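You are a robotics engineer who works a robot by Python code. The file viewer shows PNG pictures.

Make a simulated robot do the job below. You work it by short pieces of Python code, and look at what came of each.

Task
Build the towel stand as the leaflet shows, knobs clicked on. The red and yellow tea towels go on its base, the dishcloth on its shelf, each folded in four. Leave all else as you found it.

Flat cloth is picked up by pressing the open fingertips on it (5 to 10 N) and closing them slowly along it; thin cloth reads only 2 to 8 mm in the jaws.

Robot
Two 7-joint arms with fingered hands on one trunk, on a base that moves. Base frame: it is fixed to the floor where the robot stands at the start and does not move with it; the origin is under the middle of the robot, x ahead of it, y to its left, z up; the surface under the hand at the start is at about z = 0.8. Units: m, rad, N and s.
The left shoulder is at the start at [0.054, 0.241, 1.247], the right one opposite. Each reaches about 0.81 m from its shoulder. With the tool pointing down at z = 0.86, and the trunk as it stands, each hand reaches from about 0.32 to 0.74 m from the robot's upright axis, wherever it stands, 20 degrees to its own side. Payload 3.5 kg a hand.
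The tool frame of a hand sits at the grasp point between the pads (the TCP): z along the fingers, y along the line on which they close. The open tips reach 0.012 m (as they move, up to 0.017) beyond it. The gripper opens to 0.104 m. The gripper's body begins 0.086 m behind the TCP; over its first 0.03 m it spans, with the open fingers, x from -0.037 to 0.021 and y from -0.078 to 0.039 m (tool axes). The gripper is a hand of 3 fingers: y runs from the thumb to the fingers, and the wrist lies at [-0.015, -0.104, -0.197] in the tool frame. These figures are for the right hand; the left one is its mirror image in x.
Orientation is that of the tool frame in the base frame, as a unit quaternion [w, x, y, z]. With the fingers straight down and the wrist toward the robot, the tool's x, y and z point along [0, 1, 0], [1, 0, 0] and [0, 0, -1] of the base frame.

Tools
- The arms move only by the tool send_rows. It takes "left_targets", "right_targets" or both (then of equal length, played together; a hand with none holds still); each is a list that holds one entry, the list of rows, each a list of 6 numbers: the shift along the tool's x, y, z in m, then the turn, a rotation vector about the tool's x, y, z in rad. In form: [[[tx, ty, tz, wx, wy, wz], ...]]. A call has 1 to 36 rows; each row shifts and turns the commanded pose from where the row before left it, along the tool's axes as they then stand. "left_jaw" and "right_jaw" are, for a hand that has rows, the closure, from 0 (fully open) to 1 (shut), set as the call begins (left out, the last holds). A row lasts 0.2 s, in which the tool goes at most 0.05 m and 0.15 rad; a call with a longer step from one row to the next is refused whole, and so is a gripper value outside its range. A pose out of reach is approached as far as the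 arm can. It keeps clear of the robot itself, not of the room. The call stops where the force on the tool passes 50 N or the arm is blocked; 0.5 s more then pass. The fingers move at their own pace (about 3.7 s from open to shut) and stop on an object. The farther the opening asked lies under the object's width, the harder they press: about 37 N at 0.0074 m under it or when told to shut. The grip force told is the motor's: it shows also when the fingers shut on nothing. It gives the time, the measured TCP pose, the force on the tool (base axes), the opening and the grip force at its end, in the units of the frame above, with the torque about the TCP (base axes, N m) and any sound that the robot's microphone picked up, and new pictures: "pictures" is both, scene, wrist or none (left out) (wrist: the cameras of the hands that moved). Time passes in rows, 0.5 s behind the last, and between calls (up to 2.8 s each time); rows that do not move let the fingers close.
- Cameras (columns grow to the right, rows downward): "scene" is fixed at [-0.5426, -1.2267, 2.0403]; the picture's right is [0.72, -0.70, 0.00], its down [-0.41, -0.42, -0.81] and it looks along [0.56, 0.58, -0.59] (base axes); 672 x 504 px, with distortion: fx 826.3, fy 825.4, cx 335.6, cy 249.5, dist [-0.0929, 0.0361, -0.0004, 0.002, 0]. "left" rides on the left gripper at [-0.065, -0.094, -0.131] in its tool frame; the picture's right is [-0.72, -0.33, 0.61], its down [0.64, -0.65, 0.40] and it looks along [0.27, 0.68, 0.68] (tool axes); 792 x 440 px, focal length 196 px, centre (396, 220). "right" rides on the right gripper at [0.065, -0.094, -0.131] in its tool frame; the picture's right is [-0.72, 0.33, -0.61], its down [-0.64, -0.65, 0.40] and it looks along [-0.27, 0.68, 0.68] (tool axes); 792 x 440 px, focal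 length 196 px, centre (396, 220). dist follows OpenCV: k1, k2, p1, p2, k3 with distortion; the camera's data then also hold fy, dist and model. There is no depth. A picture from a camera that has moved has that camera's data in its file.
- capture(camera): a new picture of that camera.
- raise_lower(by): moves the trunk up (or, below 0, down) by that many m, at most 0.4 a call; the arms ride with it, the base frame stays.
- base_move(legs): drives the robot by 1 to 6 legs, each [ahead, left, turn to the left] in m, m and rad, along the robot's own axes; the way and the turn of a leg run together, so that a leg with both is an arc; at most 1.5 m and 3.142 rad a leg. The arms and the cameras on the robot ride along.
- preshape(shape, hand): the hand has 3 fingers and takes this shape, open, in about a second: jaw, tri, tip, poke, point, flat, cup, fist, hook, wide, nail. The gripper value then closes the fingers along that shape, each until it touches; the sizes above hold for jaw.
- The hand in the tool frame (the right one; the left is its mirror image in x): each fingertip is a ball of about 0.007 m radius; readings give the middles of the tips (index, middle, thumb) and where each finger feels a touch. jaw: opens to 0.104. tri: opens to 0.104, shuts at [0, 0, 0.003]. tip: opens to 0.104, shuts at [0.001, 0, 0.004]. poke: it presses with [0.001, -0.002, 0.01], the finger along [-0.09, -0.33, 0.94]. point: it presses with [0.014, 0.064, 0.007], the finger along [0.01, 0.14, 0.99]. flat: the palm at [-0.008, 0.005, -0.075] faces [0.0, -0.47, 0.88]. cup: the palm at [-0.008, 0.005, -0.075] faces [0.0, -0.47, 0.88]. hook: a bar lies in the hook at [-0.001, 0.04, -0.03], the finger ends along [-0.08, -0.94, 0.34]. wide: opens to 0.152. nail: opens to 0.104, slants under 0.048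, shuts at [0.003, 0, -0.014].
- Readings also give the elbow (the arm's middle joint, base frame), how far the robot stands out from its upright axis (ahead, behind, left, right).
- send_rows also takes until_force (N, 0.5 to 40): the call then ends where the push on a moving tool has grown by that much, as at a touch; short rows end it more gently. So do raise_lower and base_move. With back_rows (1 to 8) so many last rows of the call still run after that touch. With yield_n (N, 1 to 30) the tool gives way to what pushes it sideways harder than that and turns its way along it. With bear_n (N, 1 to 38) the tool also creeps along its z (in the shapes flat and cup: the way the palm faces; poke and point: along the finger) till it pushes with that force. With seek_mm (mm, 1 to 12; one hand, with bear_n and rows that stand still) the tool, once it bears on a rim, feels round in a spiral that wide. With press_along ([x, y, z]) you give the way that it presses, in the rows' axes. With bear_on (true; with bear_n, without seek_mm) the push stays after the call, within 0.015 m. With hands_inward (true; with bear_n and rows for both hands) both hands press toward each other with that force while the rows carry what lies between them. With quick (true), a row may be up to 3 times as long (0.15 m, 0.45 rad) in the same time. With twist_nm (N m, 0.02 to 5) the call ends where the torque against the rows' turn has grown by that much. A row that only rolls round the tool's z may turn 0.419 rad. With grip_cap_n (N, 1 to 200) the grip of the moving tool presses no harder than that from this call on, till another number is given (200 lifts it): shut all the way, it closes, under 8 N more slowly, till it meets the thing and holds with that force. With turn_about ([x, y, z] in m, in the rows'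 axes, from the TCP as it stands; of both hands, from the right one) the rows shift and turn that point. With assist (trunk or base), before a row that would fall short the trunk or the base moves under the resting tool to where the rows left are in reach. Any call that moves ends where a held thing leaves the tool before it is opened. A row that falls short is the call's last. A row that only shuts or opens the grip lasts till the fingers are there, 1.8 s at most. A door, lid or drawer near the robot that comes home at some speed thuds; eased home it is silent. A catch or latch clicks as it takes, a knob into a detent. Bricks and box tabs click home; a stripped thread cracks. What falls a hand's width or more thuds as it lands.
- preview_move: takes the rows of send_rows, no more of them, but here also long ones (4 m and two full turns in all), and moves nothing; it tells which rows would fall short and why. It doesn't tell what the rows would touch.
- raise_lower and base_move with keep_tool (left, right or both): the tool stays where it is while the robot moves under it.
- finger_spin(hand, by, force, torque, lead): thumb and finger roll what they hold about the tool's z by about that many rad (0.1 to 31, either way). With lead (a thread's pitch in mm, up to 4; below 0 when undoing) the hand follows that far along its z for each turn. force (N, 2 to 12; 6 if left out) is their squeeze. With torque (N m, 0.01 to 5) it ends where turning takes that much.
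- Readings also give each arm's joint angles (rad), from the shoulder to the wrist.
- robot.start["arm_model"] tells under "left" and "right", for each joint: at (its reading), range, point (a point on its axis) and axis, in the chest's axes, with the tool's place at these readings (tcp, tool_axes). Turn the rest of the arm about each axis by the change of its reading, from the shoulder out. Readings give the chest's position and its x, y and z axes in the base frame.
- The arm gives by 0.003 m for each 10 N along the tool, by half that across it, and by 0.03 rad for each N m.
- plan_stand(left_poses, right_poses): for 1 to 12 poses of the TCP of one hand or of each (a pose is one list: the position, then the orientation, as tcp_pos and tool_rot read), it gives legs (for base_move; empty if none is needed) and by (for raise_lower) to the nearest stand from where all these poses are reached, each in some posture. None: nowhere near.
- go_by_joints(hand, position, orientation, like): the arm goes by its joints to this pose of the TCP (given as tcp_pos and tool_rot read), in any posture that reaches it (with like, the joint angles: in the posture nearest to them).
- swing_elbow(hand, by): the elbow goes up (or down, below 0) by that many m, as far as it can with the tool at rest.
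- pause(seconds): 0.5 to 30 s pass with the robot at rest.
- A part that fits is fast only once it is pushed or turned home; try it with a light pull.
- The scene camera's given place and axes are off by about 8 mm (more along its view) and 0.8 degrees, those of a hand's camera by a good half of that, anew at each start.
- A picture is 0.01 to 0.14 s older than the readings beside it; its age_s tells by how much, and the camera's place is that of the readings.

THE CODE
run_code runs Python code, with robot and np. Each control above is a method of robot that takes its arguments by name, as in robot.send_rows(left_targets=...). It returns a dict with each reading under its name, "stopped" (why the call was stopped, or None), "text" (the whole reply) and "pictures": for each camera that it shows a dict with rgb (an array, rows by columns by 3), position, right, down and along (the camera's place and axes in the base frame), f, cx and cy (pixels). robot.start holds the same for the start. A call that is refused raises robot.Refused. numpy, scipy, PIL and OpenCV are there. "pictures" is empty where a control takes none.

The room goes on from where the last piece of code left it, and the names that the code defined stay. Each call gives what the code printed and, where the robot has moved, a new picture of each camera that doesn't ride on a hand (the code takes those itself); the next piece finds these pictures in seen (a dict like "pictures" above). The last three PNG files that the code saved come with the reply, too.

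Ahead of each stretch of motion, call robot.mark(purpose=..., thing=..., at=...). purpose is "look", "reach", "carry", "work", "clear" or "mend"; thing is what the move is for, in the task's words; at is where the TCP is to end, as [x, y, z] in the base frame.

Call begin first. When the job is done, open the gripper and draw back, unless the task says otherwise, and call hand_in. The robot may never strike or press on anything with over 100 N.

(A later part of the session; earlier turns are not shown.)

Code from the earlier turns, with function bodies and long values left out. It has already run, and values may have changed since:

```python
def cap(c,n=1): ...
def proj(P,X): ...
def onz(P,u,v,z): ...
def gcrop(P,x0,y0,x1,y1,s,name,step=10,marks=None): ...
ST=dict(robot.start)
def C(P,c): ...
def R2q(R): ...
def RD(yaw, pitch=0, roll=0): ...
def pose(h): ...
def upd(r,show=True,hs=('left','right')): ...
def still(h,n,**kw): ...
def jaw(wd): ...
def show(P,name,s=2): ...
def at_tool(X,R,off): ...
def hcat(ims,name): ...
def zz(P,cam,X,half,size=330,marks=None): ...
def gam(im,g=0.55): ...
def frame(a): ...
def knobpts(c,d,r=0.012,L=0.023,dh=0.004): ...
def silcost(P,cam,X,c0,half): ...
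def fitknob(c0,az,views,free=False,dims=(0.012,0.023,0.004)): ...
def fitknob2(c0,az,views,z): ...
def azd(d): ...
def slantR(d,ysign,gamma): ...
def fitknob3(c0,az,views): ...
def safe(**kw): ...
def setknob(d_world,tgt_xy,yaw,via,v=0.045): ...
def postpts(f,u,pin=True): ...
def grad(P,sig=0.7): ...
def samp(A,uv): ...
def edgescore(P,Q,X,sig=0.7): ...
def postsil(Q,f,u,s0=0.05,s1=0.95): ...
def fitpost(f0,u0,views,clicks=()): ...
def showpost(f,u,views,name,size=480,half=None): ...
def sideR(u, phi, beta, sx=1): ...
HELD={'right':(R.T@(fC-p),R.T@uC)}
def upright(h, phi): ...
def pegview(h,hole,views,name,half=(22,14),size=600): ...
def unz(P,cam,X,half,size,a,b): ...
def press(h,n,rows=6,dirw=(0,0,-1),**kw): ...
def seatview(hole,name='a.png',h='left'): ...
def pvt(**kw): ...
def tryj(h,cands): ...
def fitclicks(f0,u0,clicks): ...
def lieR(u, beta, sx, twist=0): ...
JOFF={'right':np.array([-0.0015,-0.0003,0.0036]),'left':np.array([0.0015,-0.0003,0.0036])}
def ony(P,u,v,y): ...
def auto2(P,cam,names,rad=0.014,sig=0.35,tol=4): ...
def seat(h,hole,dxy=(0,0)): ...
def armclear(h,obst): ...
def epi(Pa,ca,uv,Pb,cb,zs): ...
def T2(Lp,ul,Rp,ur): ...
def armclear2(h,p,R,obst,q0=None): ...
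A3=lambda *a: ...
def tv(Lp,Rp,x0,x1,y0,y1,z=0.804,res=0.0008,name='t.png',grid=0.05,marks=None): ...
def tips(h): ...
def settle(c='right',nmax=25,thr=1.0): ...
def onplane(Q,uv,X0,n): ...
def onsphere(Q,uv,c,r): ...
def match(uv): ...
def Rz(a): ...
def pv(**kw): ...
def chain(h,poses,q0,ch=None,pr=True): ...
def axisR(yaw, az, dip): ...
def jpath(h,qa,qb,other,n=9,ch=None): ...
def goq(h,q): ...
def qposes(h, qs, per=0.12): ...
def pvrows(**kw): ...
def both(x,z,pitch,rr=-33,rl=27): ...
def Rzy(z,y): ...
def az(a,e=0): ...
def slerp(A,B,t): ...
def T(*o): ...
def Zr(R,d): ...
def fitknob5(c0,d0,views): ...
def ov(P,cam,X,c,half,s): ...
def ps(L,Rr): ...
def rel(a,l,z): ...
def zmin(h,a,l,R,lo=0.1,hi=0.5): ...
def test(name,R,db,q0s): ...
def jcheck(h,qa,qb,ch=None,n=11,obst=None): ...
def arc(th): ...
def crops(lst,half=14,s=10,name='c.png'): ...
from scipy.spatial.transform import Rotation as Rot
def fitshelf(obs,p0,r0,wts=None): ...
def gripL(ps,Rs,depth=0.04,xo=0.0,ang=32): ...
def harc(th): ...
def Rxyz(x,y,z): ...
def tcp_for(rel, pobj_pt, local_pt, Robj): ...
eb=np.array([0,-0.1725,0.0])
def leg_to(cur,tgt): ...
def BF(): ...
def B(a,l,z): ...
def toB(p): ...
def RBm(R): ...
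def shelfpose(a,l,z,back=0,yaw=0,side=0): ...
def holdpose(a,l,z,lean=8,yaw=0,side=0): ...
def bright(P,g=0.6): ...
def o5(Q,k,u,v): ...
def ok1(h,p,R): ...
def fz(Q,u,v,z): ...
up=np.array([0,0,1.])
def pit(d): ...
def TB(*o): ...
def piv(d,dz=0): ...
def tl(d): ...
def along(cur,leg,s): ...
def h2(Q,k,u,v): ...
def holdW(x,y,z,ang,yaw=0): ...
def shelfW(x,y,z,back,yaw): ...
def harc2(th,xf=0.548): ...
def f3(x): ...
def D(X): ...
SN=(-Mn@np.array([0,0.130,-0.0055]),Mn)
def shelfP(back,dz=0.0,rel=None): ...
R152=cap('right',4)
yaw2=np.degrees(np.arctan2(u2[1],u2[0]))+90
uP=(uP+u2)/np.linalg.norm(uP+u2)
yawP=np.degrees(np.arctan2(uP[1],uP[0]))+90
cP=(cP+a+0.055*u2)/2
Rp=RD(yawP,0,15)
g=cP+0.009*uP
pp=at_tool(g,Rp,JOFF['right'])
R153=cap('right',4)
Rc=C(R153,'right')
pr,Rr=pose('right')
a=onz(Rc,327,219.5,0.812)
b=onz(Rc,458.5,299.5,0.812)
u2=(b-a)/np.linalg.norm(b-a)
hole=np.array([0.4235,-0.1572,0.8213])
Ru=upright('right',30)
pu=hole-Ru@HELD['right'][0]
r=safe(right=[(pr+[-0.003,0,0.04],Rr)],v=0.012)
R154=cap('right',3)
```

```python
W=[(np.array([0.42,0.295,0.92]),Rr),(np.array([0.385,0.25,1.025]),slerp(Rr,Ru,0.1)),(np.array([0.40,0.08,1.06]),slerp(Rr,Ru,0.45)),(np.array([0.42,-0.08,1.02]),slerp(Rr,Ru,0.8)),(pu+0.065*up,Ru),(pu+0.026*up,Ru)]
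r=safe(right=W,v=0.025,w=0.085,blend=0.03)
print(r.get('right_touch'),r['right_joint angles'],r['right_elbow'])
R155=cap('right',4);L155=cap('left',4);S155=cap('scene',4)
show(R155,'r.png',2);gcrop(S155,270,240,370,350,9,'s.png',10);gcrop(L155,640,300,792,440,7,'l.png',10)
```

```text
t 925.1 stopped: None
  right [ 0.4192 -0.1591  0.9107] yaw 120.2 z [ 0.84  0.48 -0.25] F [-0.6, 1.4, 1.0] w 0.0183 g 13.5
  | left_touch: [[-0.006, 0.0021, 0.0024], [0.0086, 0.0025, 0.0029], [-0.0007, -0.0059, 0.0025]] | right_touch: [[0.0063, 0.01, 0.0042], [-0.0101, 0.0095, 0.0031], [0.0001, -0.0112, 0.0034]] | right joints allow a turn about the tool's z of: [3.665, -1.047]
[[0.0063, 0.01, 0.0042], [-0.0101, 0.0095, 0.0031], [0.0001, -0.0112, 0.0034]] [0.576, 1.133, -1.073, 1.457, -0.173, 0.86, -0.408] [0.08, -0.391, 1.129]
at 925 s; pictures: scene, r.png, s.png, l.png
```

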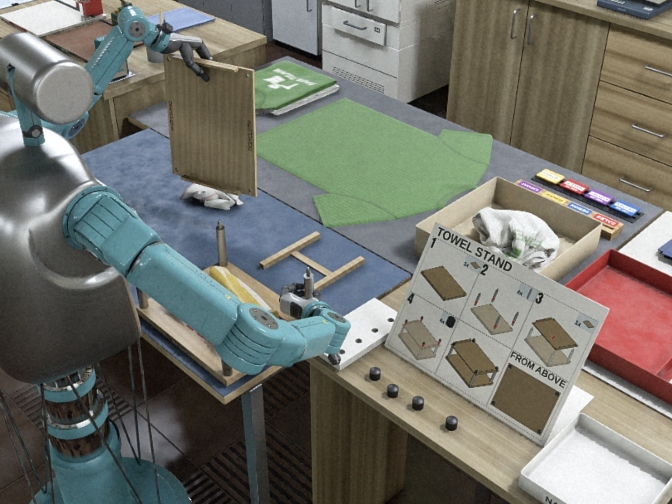

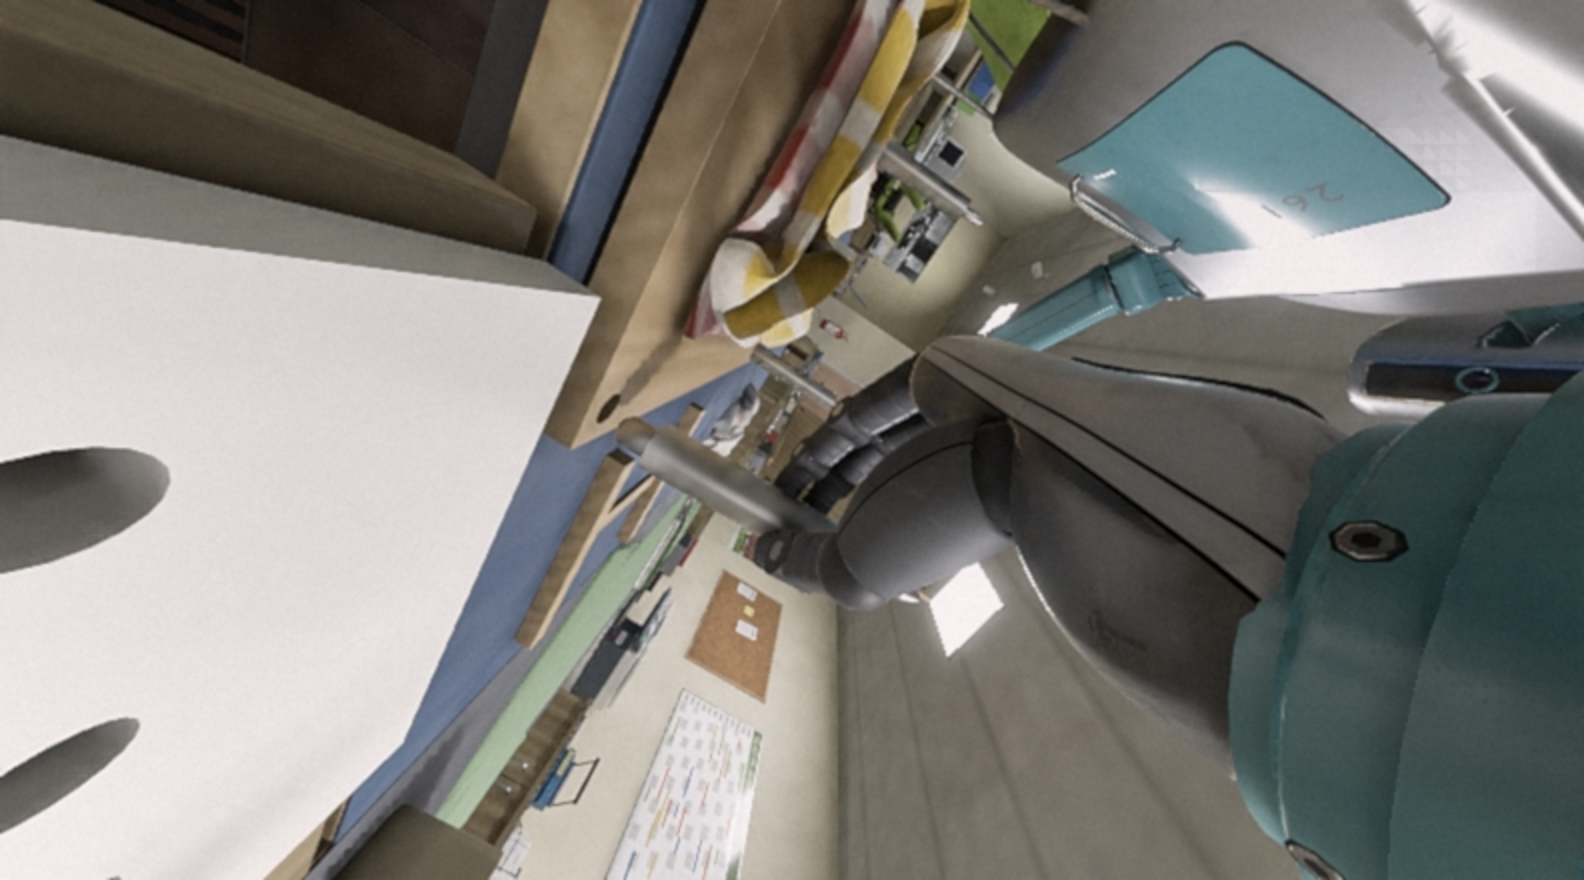

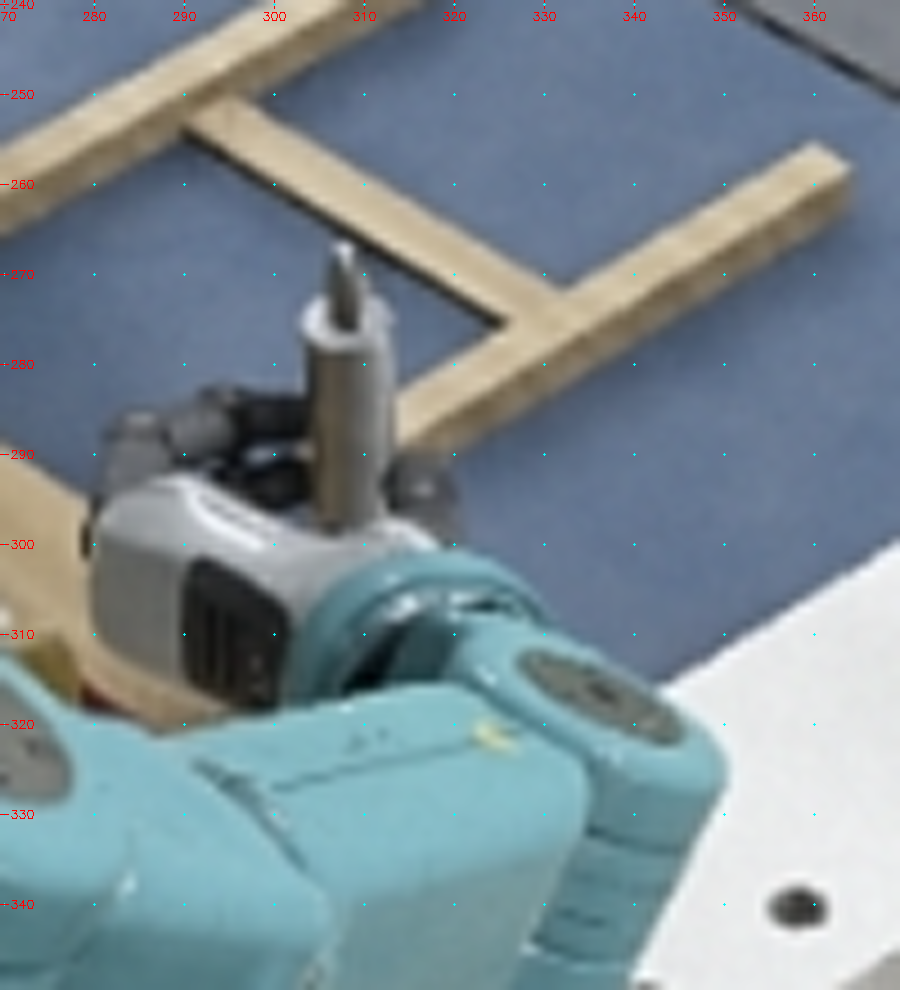

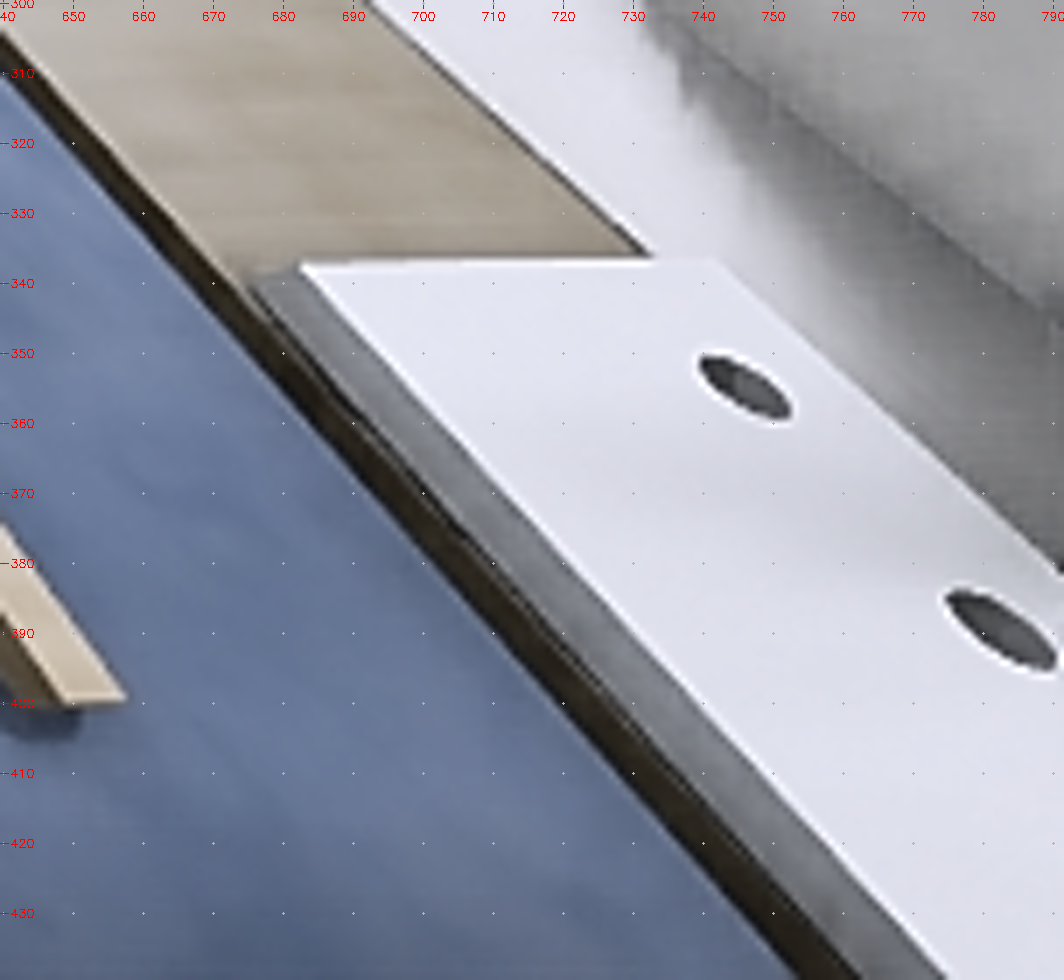

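```python
Rc=C(R155,'right');Sc=C(S155,'scene');pr,Rr=pose('right')
f=pr+Rr@HELD['right'][0];u=Rr@HELD['right'][1]
print('foot',f3(f),f3(u))
for nm,X in [('hole',hole),('pegend',f-0.016*u),('foot',f),('pin',f+0.131*u)]:
    print(nm,np.round(np.array(proj(Rc,X)[0]).ravel()[:2],1),np.round(np.array(proj(Sc,X)[0]).ravel()[:2],1))
gcrop(bright(R155,0.7),285,185,365,255,14,'r.png',5)
gcrop(bright(R155,0.7),435,280,475,315,14,'r2.png',5)
```

```text
foot [0.423, -0.158, 0.845] [-0.008, -0.004, 1.0]
hole [302.8 204.6] [309.2 321.7]
pegend [310.6 210. ] [309.3 319.2]
foot [327.5 220.2] [309.2 313.8]
pin [456.3 299. ] [308.2 267.3]
at 925 s; pictures: r.png, r2.png
```

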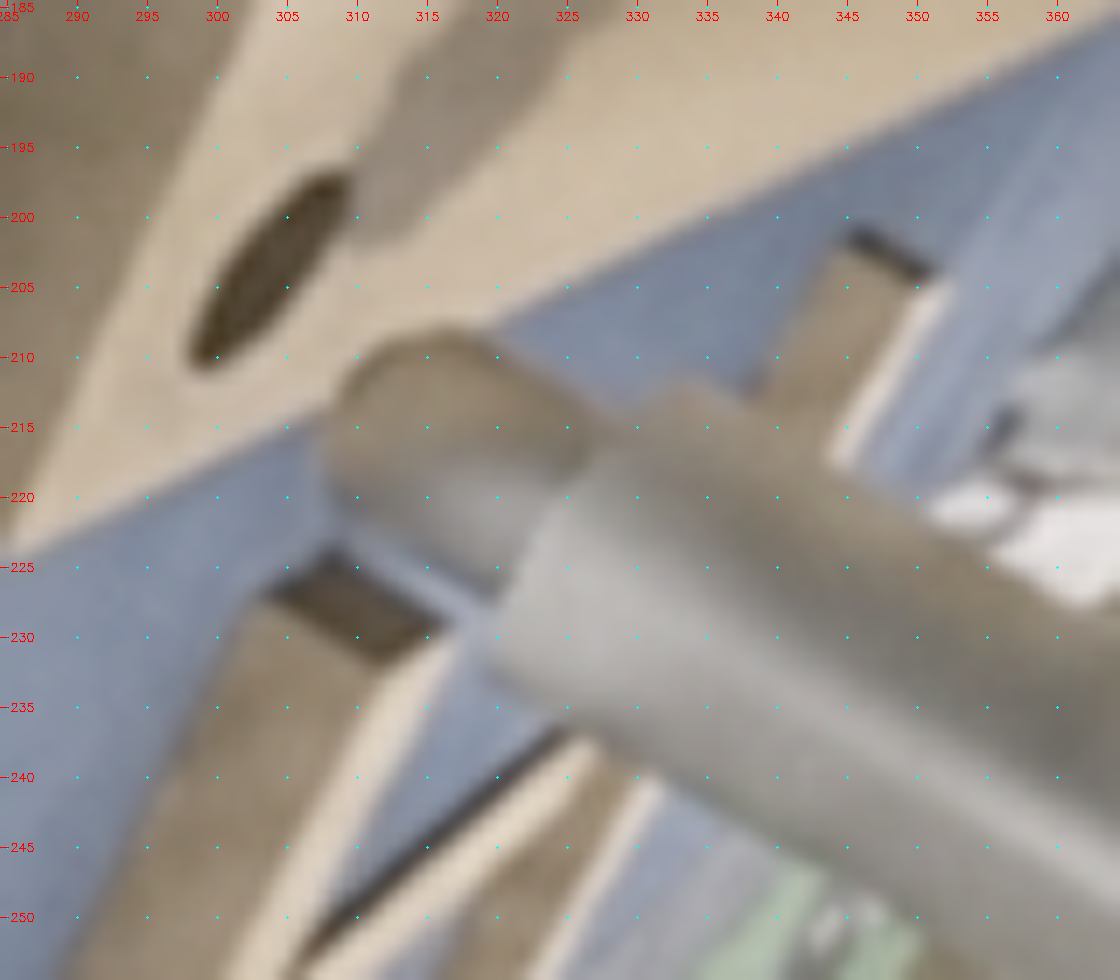

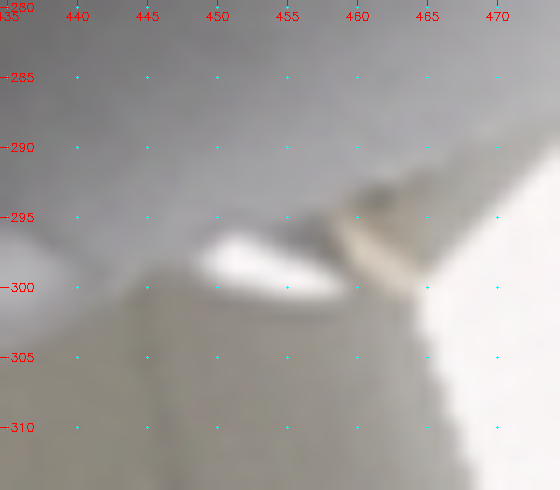

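```python
n=Rr[:,1]
fa=onplane(Rc,(326.3,221.8),pr+Rr@[0,-0.0003,0],n);pb_=onplane(Rc,(459.3,300),pr+Rr@[0,-0.0015,0],n)
print('foot tool',np.round(Rr.T@(fa-pr),4),'pin tool',np.round(Rr.T@(pb_-pr),4),np.linalg.norm(fa-pb_))
un=(pb_-fa)/np.linalg.norm(pb_-fa);print('u',np.round(un,3),'foot',np.round(fa,4),'peg',np.round(fa-0.016*un,4))
print('hole from this view',np.round(onz(Rc,303.7,203.6,0.8213),4))
o_=np.array(Rc['position']);d=onz(Rc,303.7,203.6,0.8213)-o_;d[2]=0;d/=np.linalg.norm(d);lat=np.cross(up,d)
print('lateral offset of hole est',(hole-o_)@lat,' peg',(fa-0.016*un-o_)@lat,'depth hole',(hole-o_)@d,'peg',(fa-0.016*un-o_)@d,d,lat)
```

```text
foot tool [ 0.0624 -0.0003  0.0229] pin tool [-0.0671 -0.0015 -0.014 ] 0.13459738947938935
u [-0.029 -0.009  1.   ] foot [ 0.4258 -0.1568  0.8446] peg [ 0.4263 -0.1566  0.8286]
hole from this view [ 0.4227 -0.1565  0.8213]
lateral offset of hole est -0.0010713167121857007  peg -0.0033173294385140076 depth hole 0.1701590176742461 peg 0.17193346286988187 [0.44952081 0.89326986 0.        ] [-0.89326986  0.44952081  0.        ]
at 925 s; pictures: none, as the robot has not moved
```

```python
HELD['right']=(Rr.T@(fa-pr),Rr.T@un)
hole=np.array([0.4227,-0.1567,0.8213])
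Ru=upright('right',30);pu=hole-Ru@HELD['right'][0]
robot.mark(purpose='work',thing='post',at=[float(v) for v in pu])
r=safe(right=[(pu+0.020*up,Ru),(pu-0.004*up,Ru)],v=0.004,w=0.02,blend=0.001,ease=False,until_force=5)
pr,Rr=pose('right');print('foot',np.round(pr+Rr@HELD['right'][0]-hole,4),r.get('right_touch'))
R156=cap('right',4);gcrop(bright(R156,0.7),285,175,385,265,11,'r.png',5)
```

```text
t 927.6 stopped: stopped in row 8 (right hand): the force on the tool changed by as much as was asked; the commanded pose now lies on the row's line, as far along as the tool got
  right [ 0.4172 -0.158   0.8867] yaw 120.1 z [ 0.83  0.48 -0.27] F [0.0, 0.5, 3.4] w 0.0183 g 12.9
  | left_touch: [[-0.0063, 0.0018, 0.0015], [0.0087, 0.002, 0.0025], [-0.0007, -0.0055, 0.0016]] | right_touch: [[0.0062, 0.0109, 0.0046], [-0.0111, 0.0102, 0.0025], [0.0005, -0.0126, 0.0026]] | right joints allow a turn about the tool's z of: [3.665, -1.047] | stopped in row 8 (right hand): the force on the tool changed by as much as was asked; the commanded pose now lies on the row's line, as far along as the tool got
foot [-0.0008  0.0006 -0.0008] [[0.0062, 0.0109, 0.0046], [-0.0111, 0.0102, 0.0025], [0.0005, -0.0126, 0.0026]]
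at 928 s; pictures: scene, r.png
```

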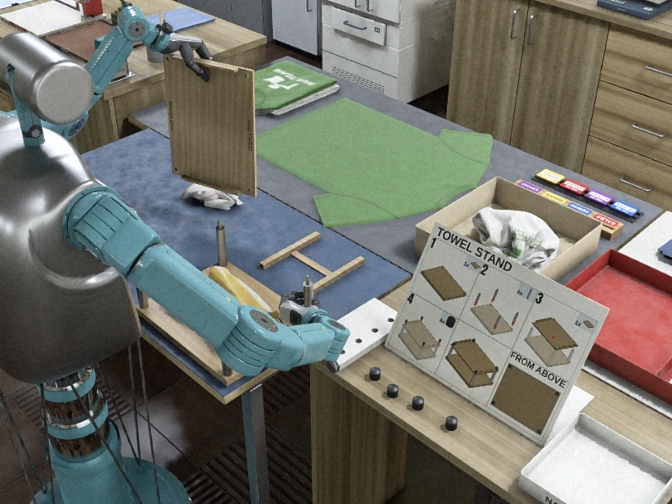

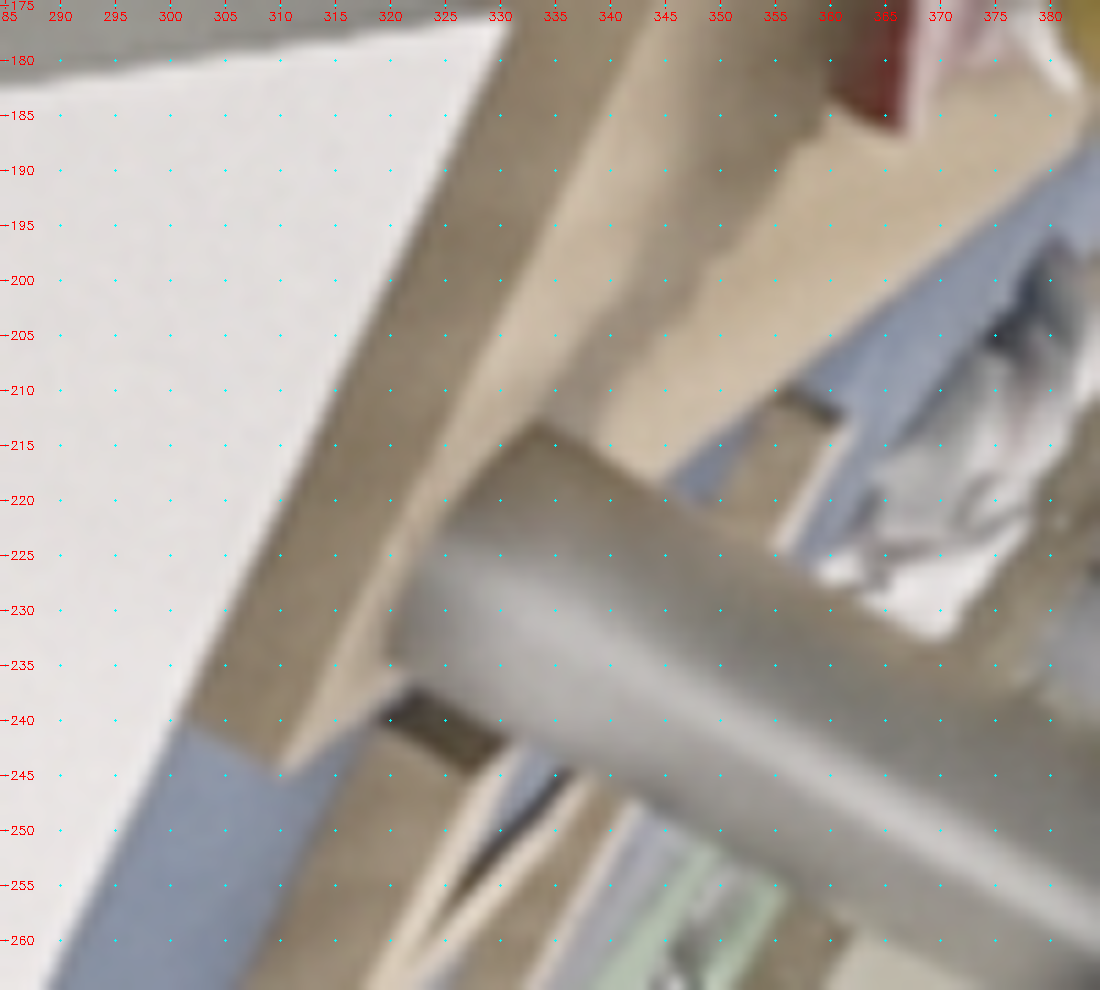

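```python
pr,Rr=pose('right')
robot.mark(purpose='clear',thing='post',at=[0.36,-0.20,1.02])
r=still('right',1,right_jaw=jaw(0.046))
W=[(pr-0.045*Rr[:,2],Rr),(np.array([0.36,-0.195,0.97]),Rr),(np.array([0.37,-0.17,1.04]),Rot.from_rotvec(Rr[:,2]*np.radians(35)).as_matrix()@Rr)]
print(np.round(W[-1][1],2))
chain('right',[(pr,Rr)]+W,np.array(ST['right_joint angles']))
r=safe(right=W,v=0.025,w=0.11,blend=0.015)
S157=cap('scene',4);gcrop(S157,110,200,370,400,5,'s.png',10)
R157=cap('right',3);show(R157,'r.png',2)
```

```text
t 929.0 stopped: None
  right [ 0.4172 -0.1581  0.8863] yaw 120.1 z [ 0.83  0.48 -0.27] F [0.0, 0.4, 2.5] w 0.0451 g 0.0
  | left_mean force: [-0.91, 1.55, -7.03] | left_touch: [[-0.006, 0.0019, 0.0022], [0.0093, 0.0016, 0.004], [-0.0016, -0.0062, 0.002]] | right_mean force: [-0.05, 0.58, 2.98] | right joints allow a turn about the tool's z of: [3.665, -1.047]
[[-0.48 -0.28  0.83]
 [ 0.38  0.79  0.48]
 [-0.79  0.55 -0.27]]
[ 0.417 -0.158  0.887] [ 0.57  1.09 -1.09  1.39 -0.19  0.88 -0.41] 0.0 0.0 elbow [ 0.08 -0.38  1.12] forearm down 35
[ 0.38  -0.18   0.899] [ 0.47  1.22 -1.06  1.51 -0.1   0.89 -0.49] 0.0 0.0 elbow [ 0.06 -0.4   1.14] forearm down 39
[ 0.36  -0.195  0.97 ] [ 0.46  1.46 -1.03  1.74  0.    0.86 -0.47] 0.0 0.0 elbow [ 0.03 -0.43  1.21] forearm down 37
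[ 0.37 -0.17  1.04] [ 0.43  1.49 -1.01  1.87  0.48  0.91 -0.3 ] 0.0 0.0 elbow [ 0.03 -0.43  1.21] forearm down 36
t 931.7 stopped: None
  right [ 0.3708 -0.1696  1.0409] yaw 109.0 z [ 0.83  0.48 -0.28] F [0.1, 1.0, 1.7] w 0.0451 g 0.1
  | left_touch: [[-0.0061, 0.0023, 0.0026], [0.0086, 0.0017, 0.0027], [-0.0013, -0.0062, 0.0023]] | right joints allow a turn about the tool's z of: [2.443, -2.443]
at 932 s; pictures: scene, s.png, r.png
```

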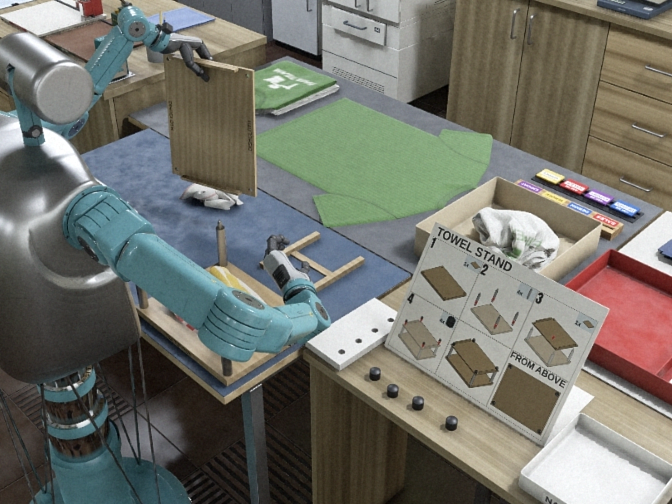

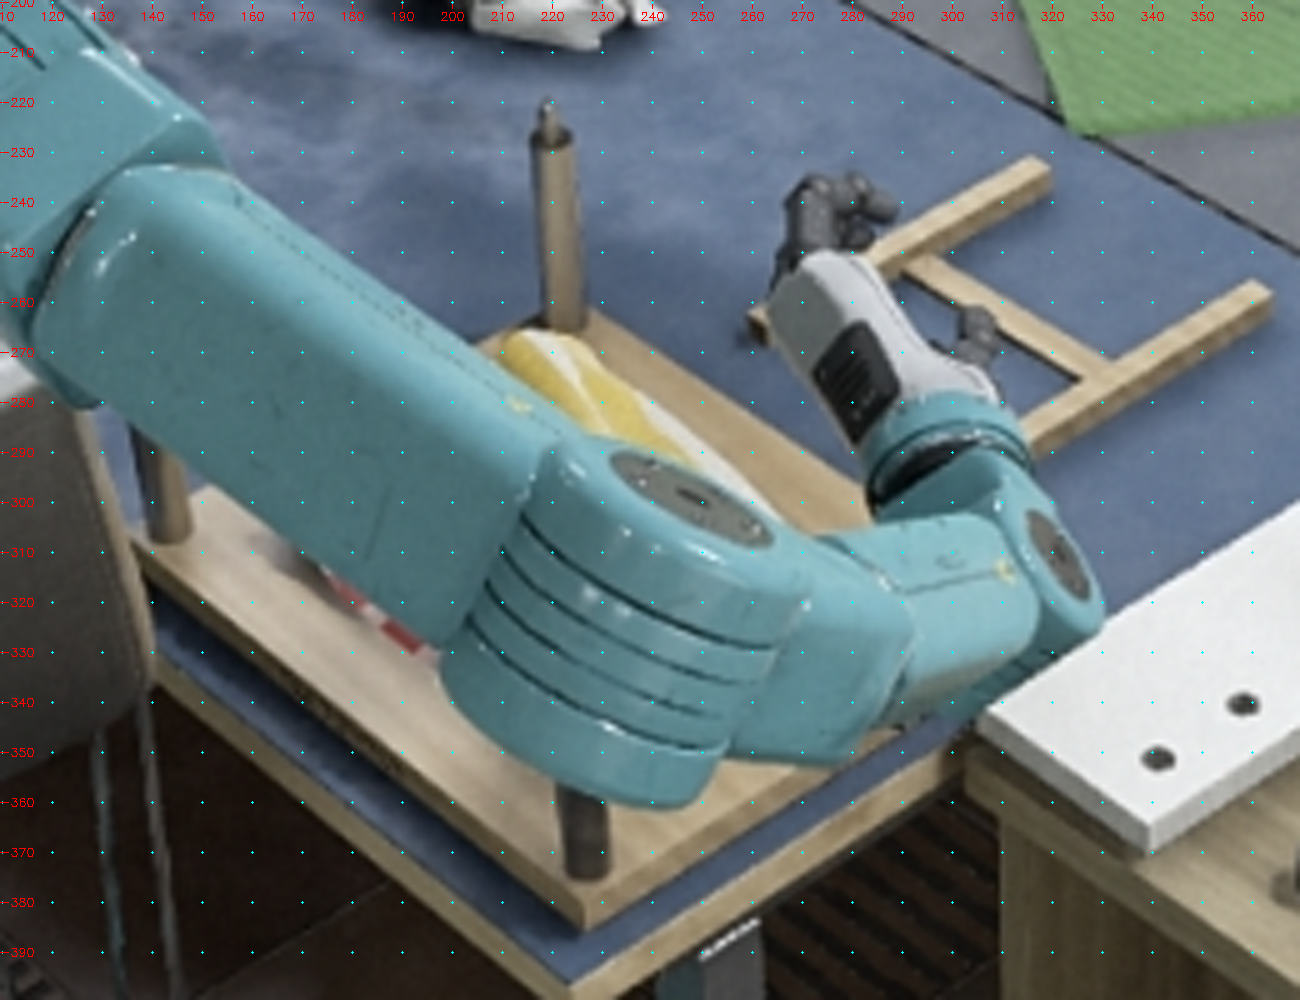

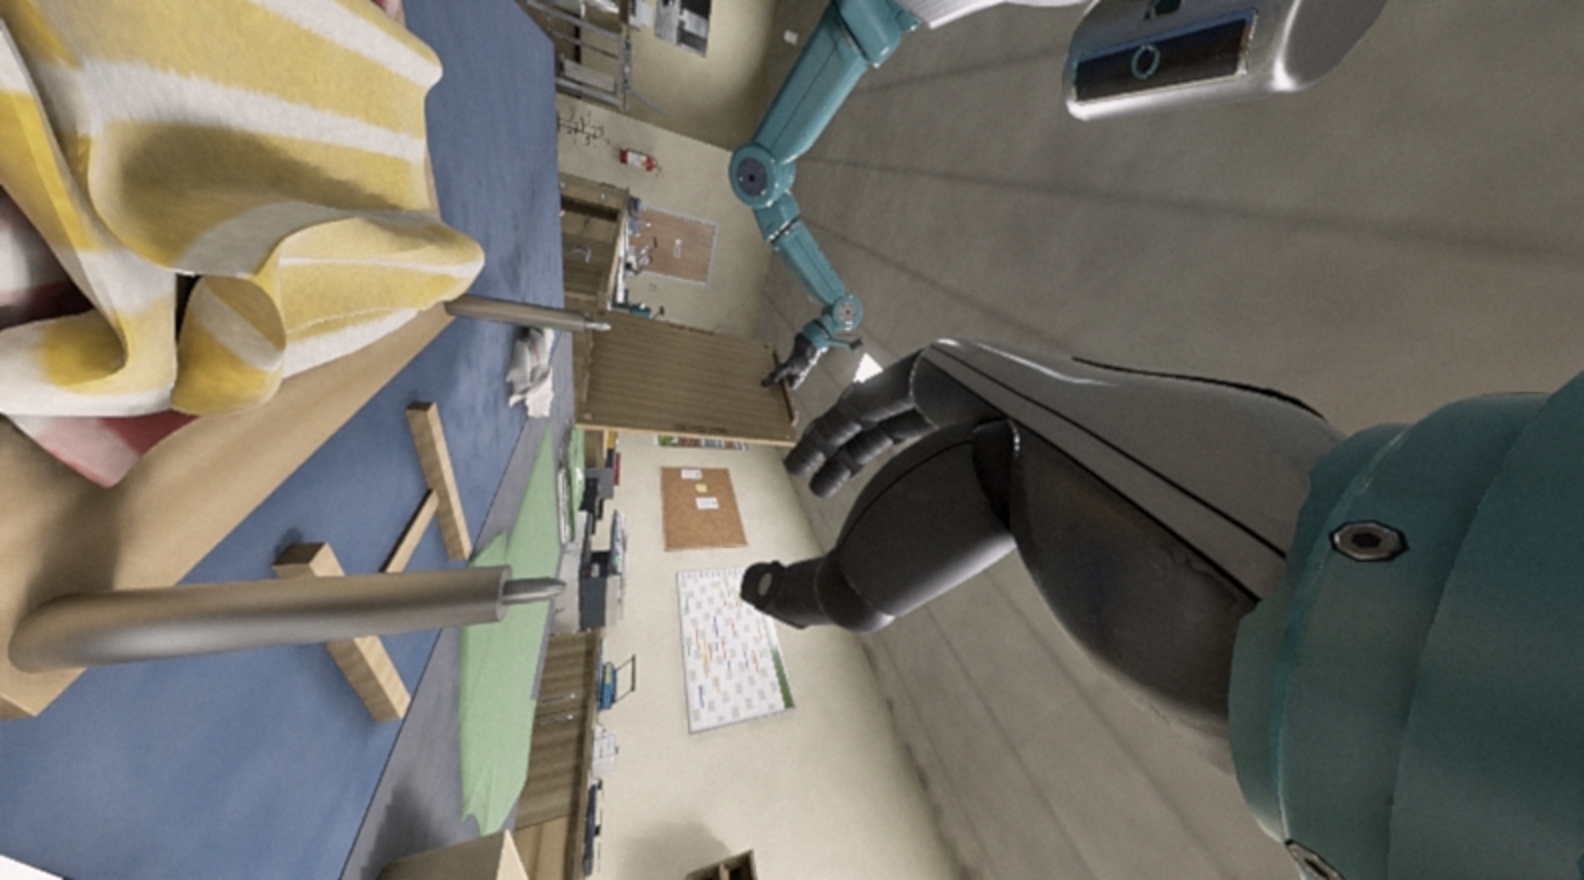

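```python
def Rsh(chi,th): return Rxyz(0,0,chi)@Rxyz(th,0,0)
RREL=RD(90,0,-12);RPT=np.array([0.0,-0.1695,0.0125])
def both(c,Rs,srel=None):
    c=np.array(c,float)
    return tcp_for(srel or SN,c,[0,0,0],Rs),(c+Rs@RPT,Rs@RREL)
def cen(edge,Rs): return np.array(edge)-Rs@eb
cpos=np.array(ST['chest position']);cax=np.array(ST['chest axes']).T
print(cpos,cax)
RH=Rsh(-55,74)
seq=[(cen((0.40,0.03,1.03),RH),RH),((0.39,0.04,1.13),Rsh(-36,50)),((0.34,0.01,1.05),Rsh(-16,24)),((0.3025,-0.004,0.98),Rsh(0.5,0)),((0.3025,-0.004,0.937),Rsh(0.5,0))]
for dz in (0.0,0.06):
    chn=(cpos+[-0.06-0.16*dz,-0.13,dz],cax)
    print('dz',dz)
    chain('left',[both(*s)[0] for s in seq],np.array(ST['left_joint angles']),chn)
    chain('right',[both(*s)[1] for s in seq],np.array([0.2,1.0,-0.5,1.9,0.6,0.6,0.3]),chn)
```

```text
[-0.0248  0.1113  1.258 ] [[ 0.996  -0.005   0.0897]
 [ 0.0049  1.      0.0006]
 [-0.0897 -0.0002  0.996 ]]
dz 0.0
[0.473 0.081 1.319] [ 1.65  0.21 -0.61  1.4   0.72 -1.98  1.57] 0.0 0.0 elbow [0.23 0.27 1.28] forearm down -51
[0.442 0.111 1.226] [ 1.46  0.43 -0.68  1.6   1.06 -1.98  2.15] 0.0 0.0 elbow [0.21 0.33 1.22] forearm down -44
[0.373 0.126 1.098] [ 0.82  0.58 -0.39  2.05  1.11 -1.81  2.63] 0.0 0.0 elbow [0.13 0.38 1.08] forearm down -42
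[0.301 0.126 0.974] [ 0.01  0.47 -0.08  2.26  0.96 -1.34  2.62] 0.0 0.0 elbow [-0.06  0.36  0.98] forearm down -23
[0.301 0.126 0.932] [-0.05  0.45 -0.1   2.16  0.94 -1.22  2.5 ] 0.0 0.0 elbow [-0.08  0.35  0.98] forearm down -15
[0.391 0.024 1.036] [ 0.06 -0.12 -0.5   1.76  0.16  0.16 -0.36] 0.0 0.0 elbow [-0.05 -0.21  0.96] forearm down -7
[ 0.32  -0.056  1.008] [ 0.1   0.5  -0.52  2.21  0.53 -0.38 -0.2 ] 0.0 0.0 elbow [-0.04 -0.39  0.99] forearm down -14
[ 0.296 -0.144  0.992] [ 0.35  0.88 -0.46  2.19  1.32 -0.83 -0.62] 0.0 0.0 elbow [ 0.02 -0.48  1.07] forearm down -13
[ 0.304 -0.173  0.992] [ 0.75  0.8  -0.65  2.06  1.37 -1.34 -0.75] 0.0 0.0 elbow [ 0.09 -0.46  1.09] forearm down -20
[ 0.304 -0.173  0.95 ] [ 0.67  0.8  -0.69  2.01  1.31 -1.26 -0.82] 0.0 0.0 elbow [ 0.08 -0.46  1.08] forearm down -13
dz 0.06
[0.473 0.081 1.319] [ 1.45  0.19 -0.55  1.5   0.59 -1.95  1.53] 0.0 0.0 elbow [0.22 0.27 1.28] forearm down -50
[0.442 0.111 1.226] [ 1.24  0.36 -0.55  1.65  0.85 -1.98  2.05] 0.0 0.0 elbow [0.2  0.32 1.22] forearm down -44
[0.373 0.126 1.098] [ 0.62  0.4  -0.24  2.    0.86 -1.84  2.4 ] 0.0 0.0 elbow [0.09 0.33 1.09] forearm down -40
[0.301 0.126 0.974] [-0.05  0.23  0.02  2.08  0.87 -1.36  2.31] 0.0 0.0 elbow [-0.09  0.29  1.02] forearm down -15
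[0.301 0.126 0.932] [-0.07  0.21  0.    1.95  0.87 -1.25  2.2 ] 0.0 0.0 elbow [-0.1   0.29  1.02] forearm down -6
[0.391 0.024 1.036] [ 0.13 -0.05 -0.56  1.52  0.31  0.39 -0.42] 0.0 0.0 elbow [-0.04 -0.23  1.02] forearm down 6
[ 0.32  -0.056  1.008] [ 0.13  0.54 -0.64  2.01  0.56 -0.15 -0.24] 0.0 0.0 elbow [-0.04 -0.4   1.05] forearm down -1
[ 0.296 -0.144  0.992] [ 0.36  0.88 -0.63  2.04  1.37 -0.66 -0.8 ] 0.0 0.0 elbow [ 0.   -0.48  1.13] forearm down -1
[ 0.304 -0.173  0.992] [ 0.72  0.82 -0.79  1.94  1.34 -1.17 -0.86] 0.0 0.0 elbow [ 0.07 -0.46  1.15] forearm down -8
[ 0.304 -0.173  0.95 ] [ 0.65  0.79 -0.82  1.87  1.3  -1.09 -0.94] 0.0 0.0 elbow [ 0.07 -0.46  1.14] forearm down -2
at 932 s; pictures: none, as the robot has not moved
```

```python
robot.mark(purpose='carry',thing='shelf',at=[0.47,0.11,1.32])
r=robot.raise_lower(by=0.12);upd(r)
r=robot.base_move(legs=[leg_to(ST['robot x, y, heading'],[-0.12,-0.02,0.0])]);upd(r)
print(r['robot x, y, heading'],r['chest position'],r['left_joint angles'],r['right_joint angles'])
S158=cap('scene',5);R158=cap('right',4);L158=cap('left',4)
show(S158,'s.png',2);show(R158,'r.png',2);show(L158,'l.png',2)
```

```text
t 933.8 stopped: None
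  left [0.5712 0.3674 1.3306] yaw 19.2 z [ 0.21 -0.52 -0.83] F [-0.3, 1.5, -6.4] w 0.0055 g 37.1
  right [ 0.3718 -0.17    1.1593] yaw 109.0 z [ 0.83  0.48 -0.28] F [0.3, 1.5, 2.0] w 0.0451 g 0.1
  | left_touch: [[-0.0063, 0.0024, 0.0019], [0.0095, 0.0021, 0.0032], [-0.0008, -0.0068, 0.0019]]
t 935.8 stopped: None
  left [0.5132 0.2357 1.3316] yaw 19.0 z [ 0.21 -0.52 -0.83] F [-1.3, 2.3, -6.6] w 0.0055 g 36.9
  right [ 0.3113 -0.3008  1.1602] yaw 108.8 z [ 0.84  0.47 -0.28] F [-0.6, 1.3, 2.3] w 0.0451 g 0.1
  | left_touch: [[-0.0069, 0.0019, 0.0022], [0.0087, 0.0021, 0.0026], [-0.0018, -0.0063, 0.0025]]
[-0.1147, -0.0216, -0.001] [-0.1042, -0.0179, 1.3779] [1.159, 0.464, -0.267, 1.433, 0.73, -1.559, 0.805] [0.159, 1.384, -0.686, 1.805, 0.318, 0.853, -0.141]
at 936 s; pictures: scene, s.png, r.png, l.png
```

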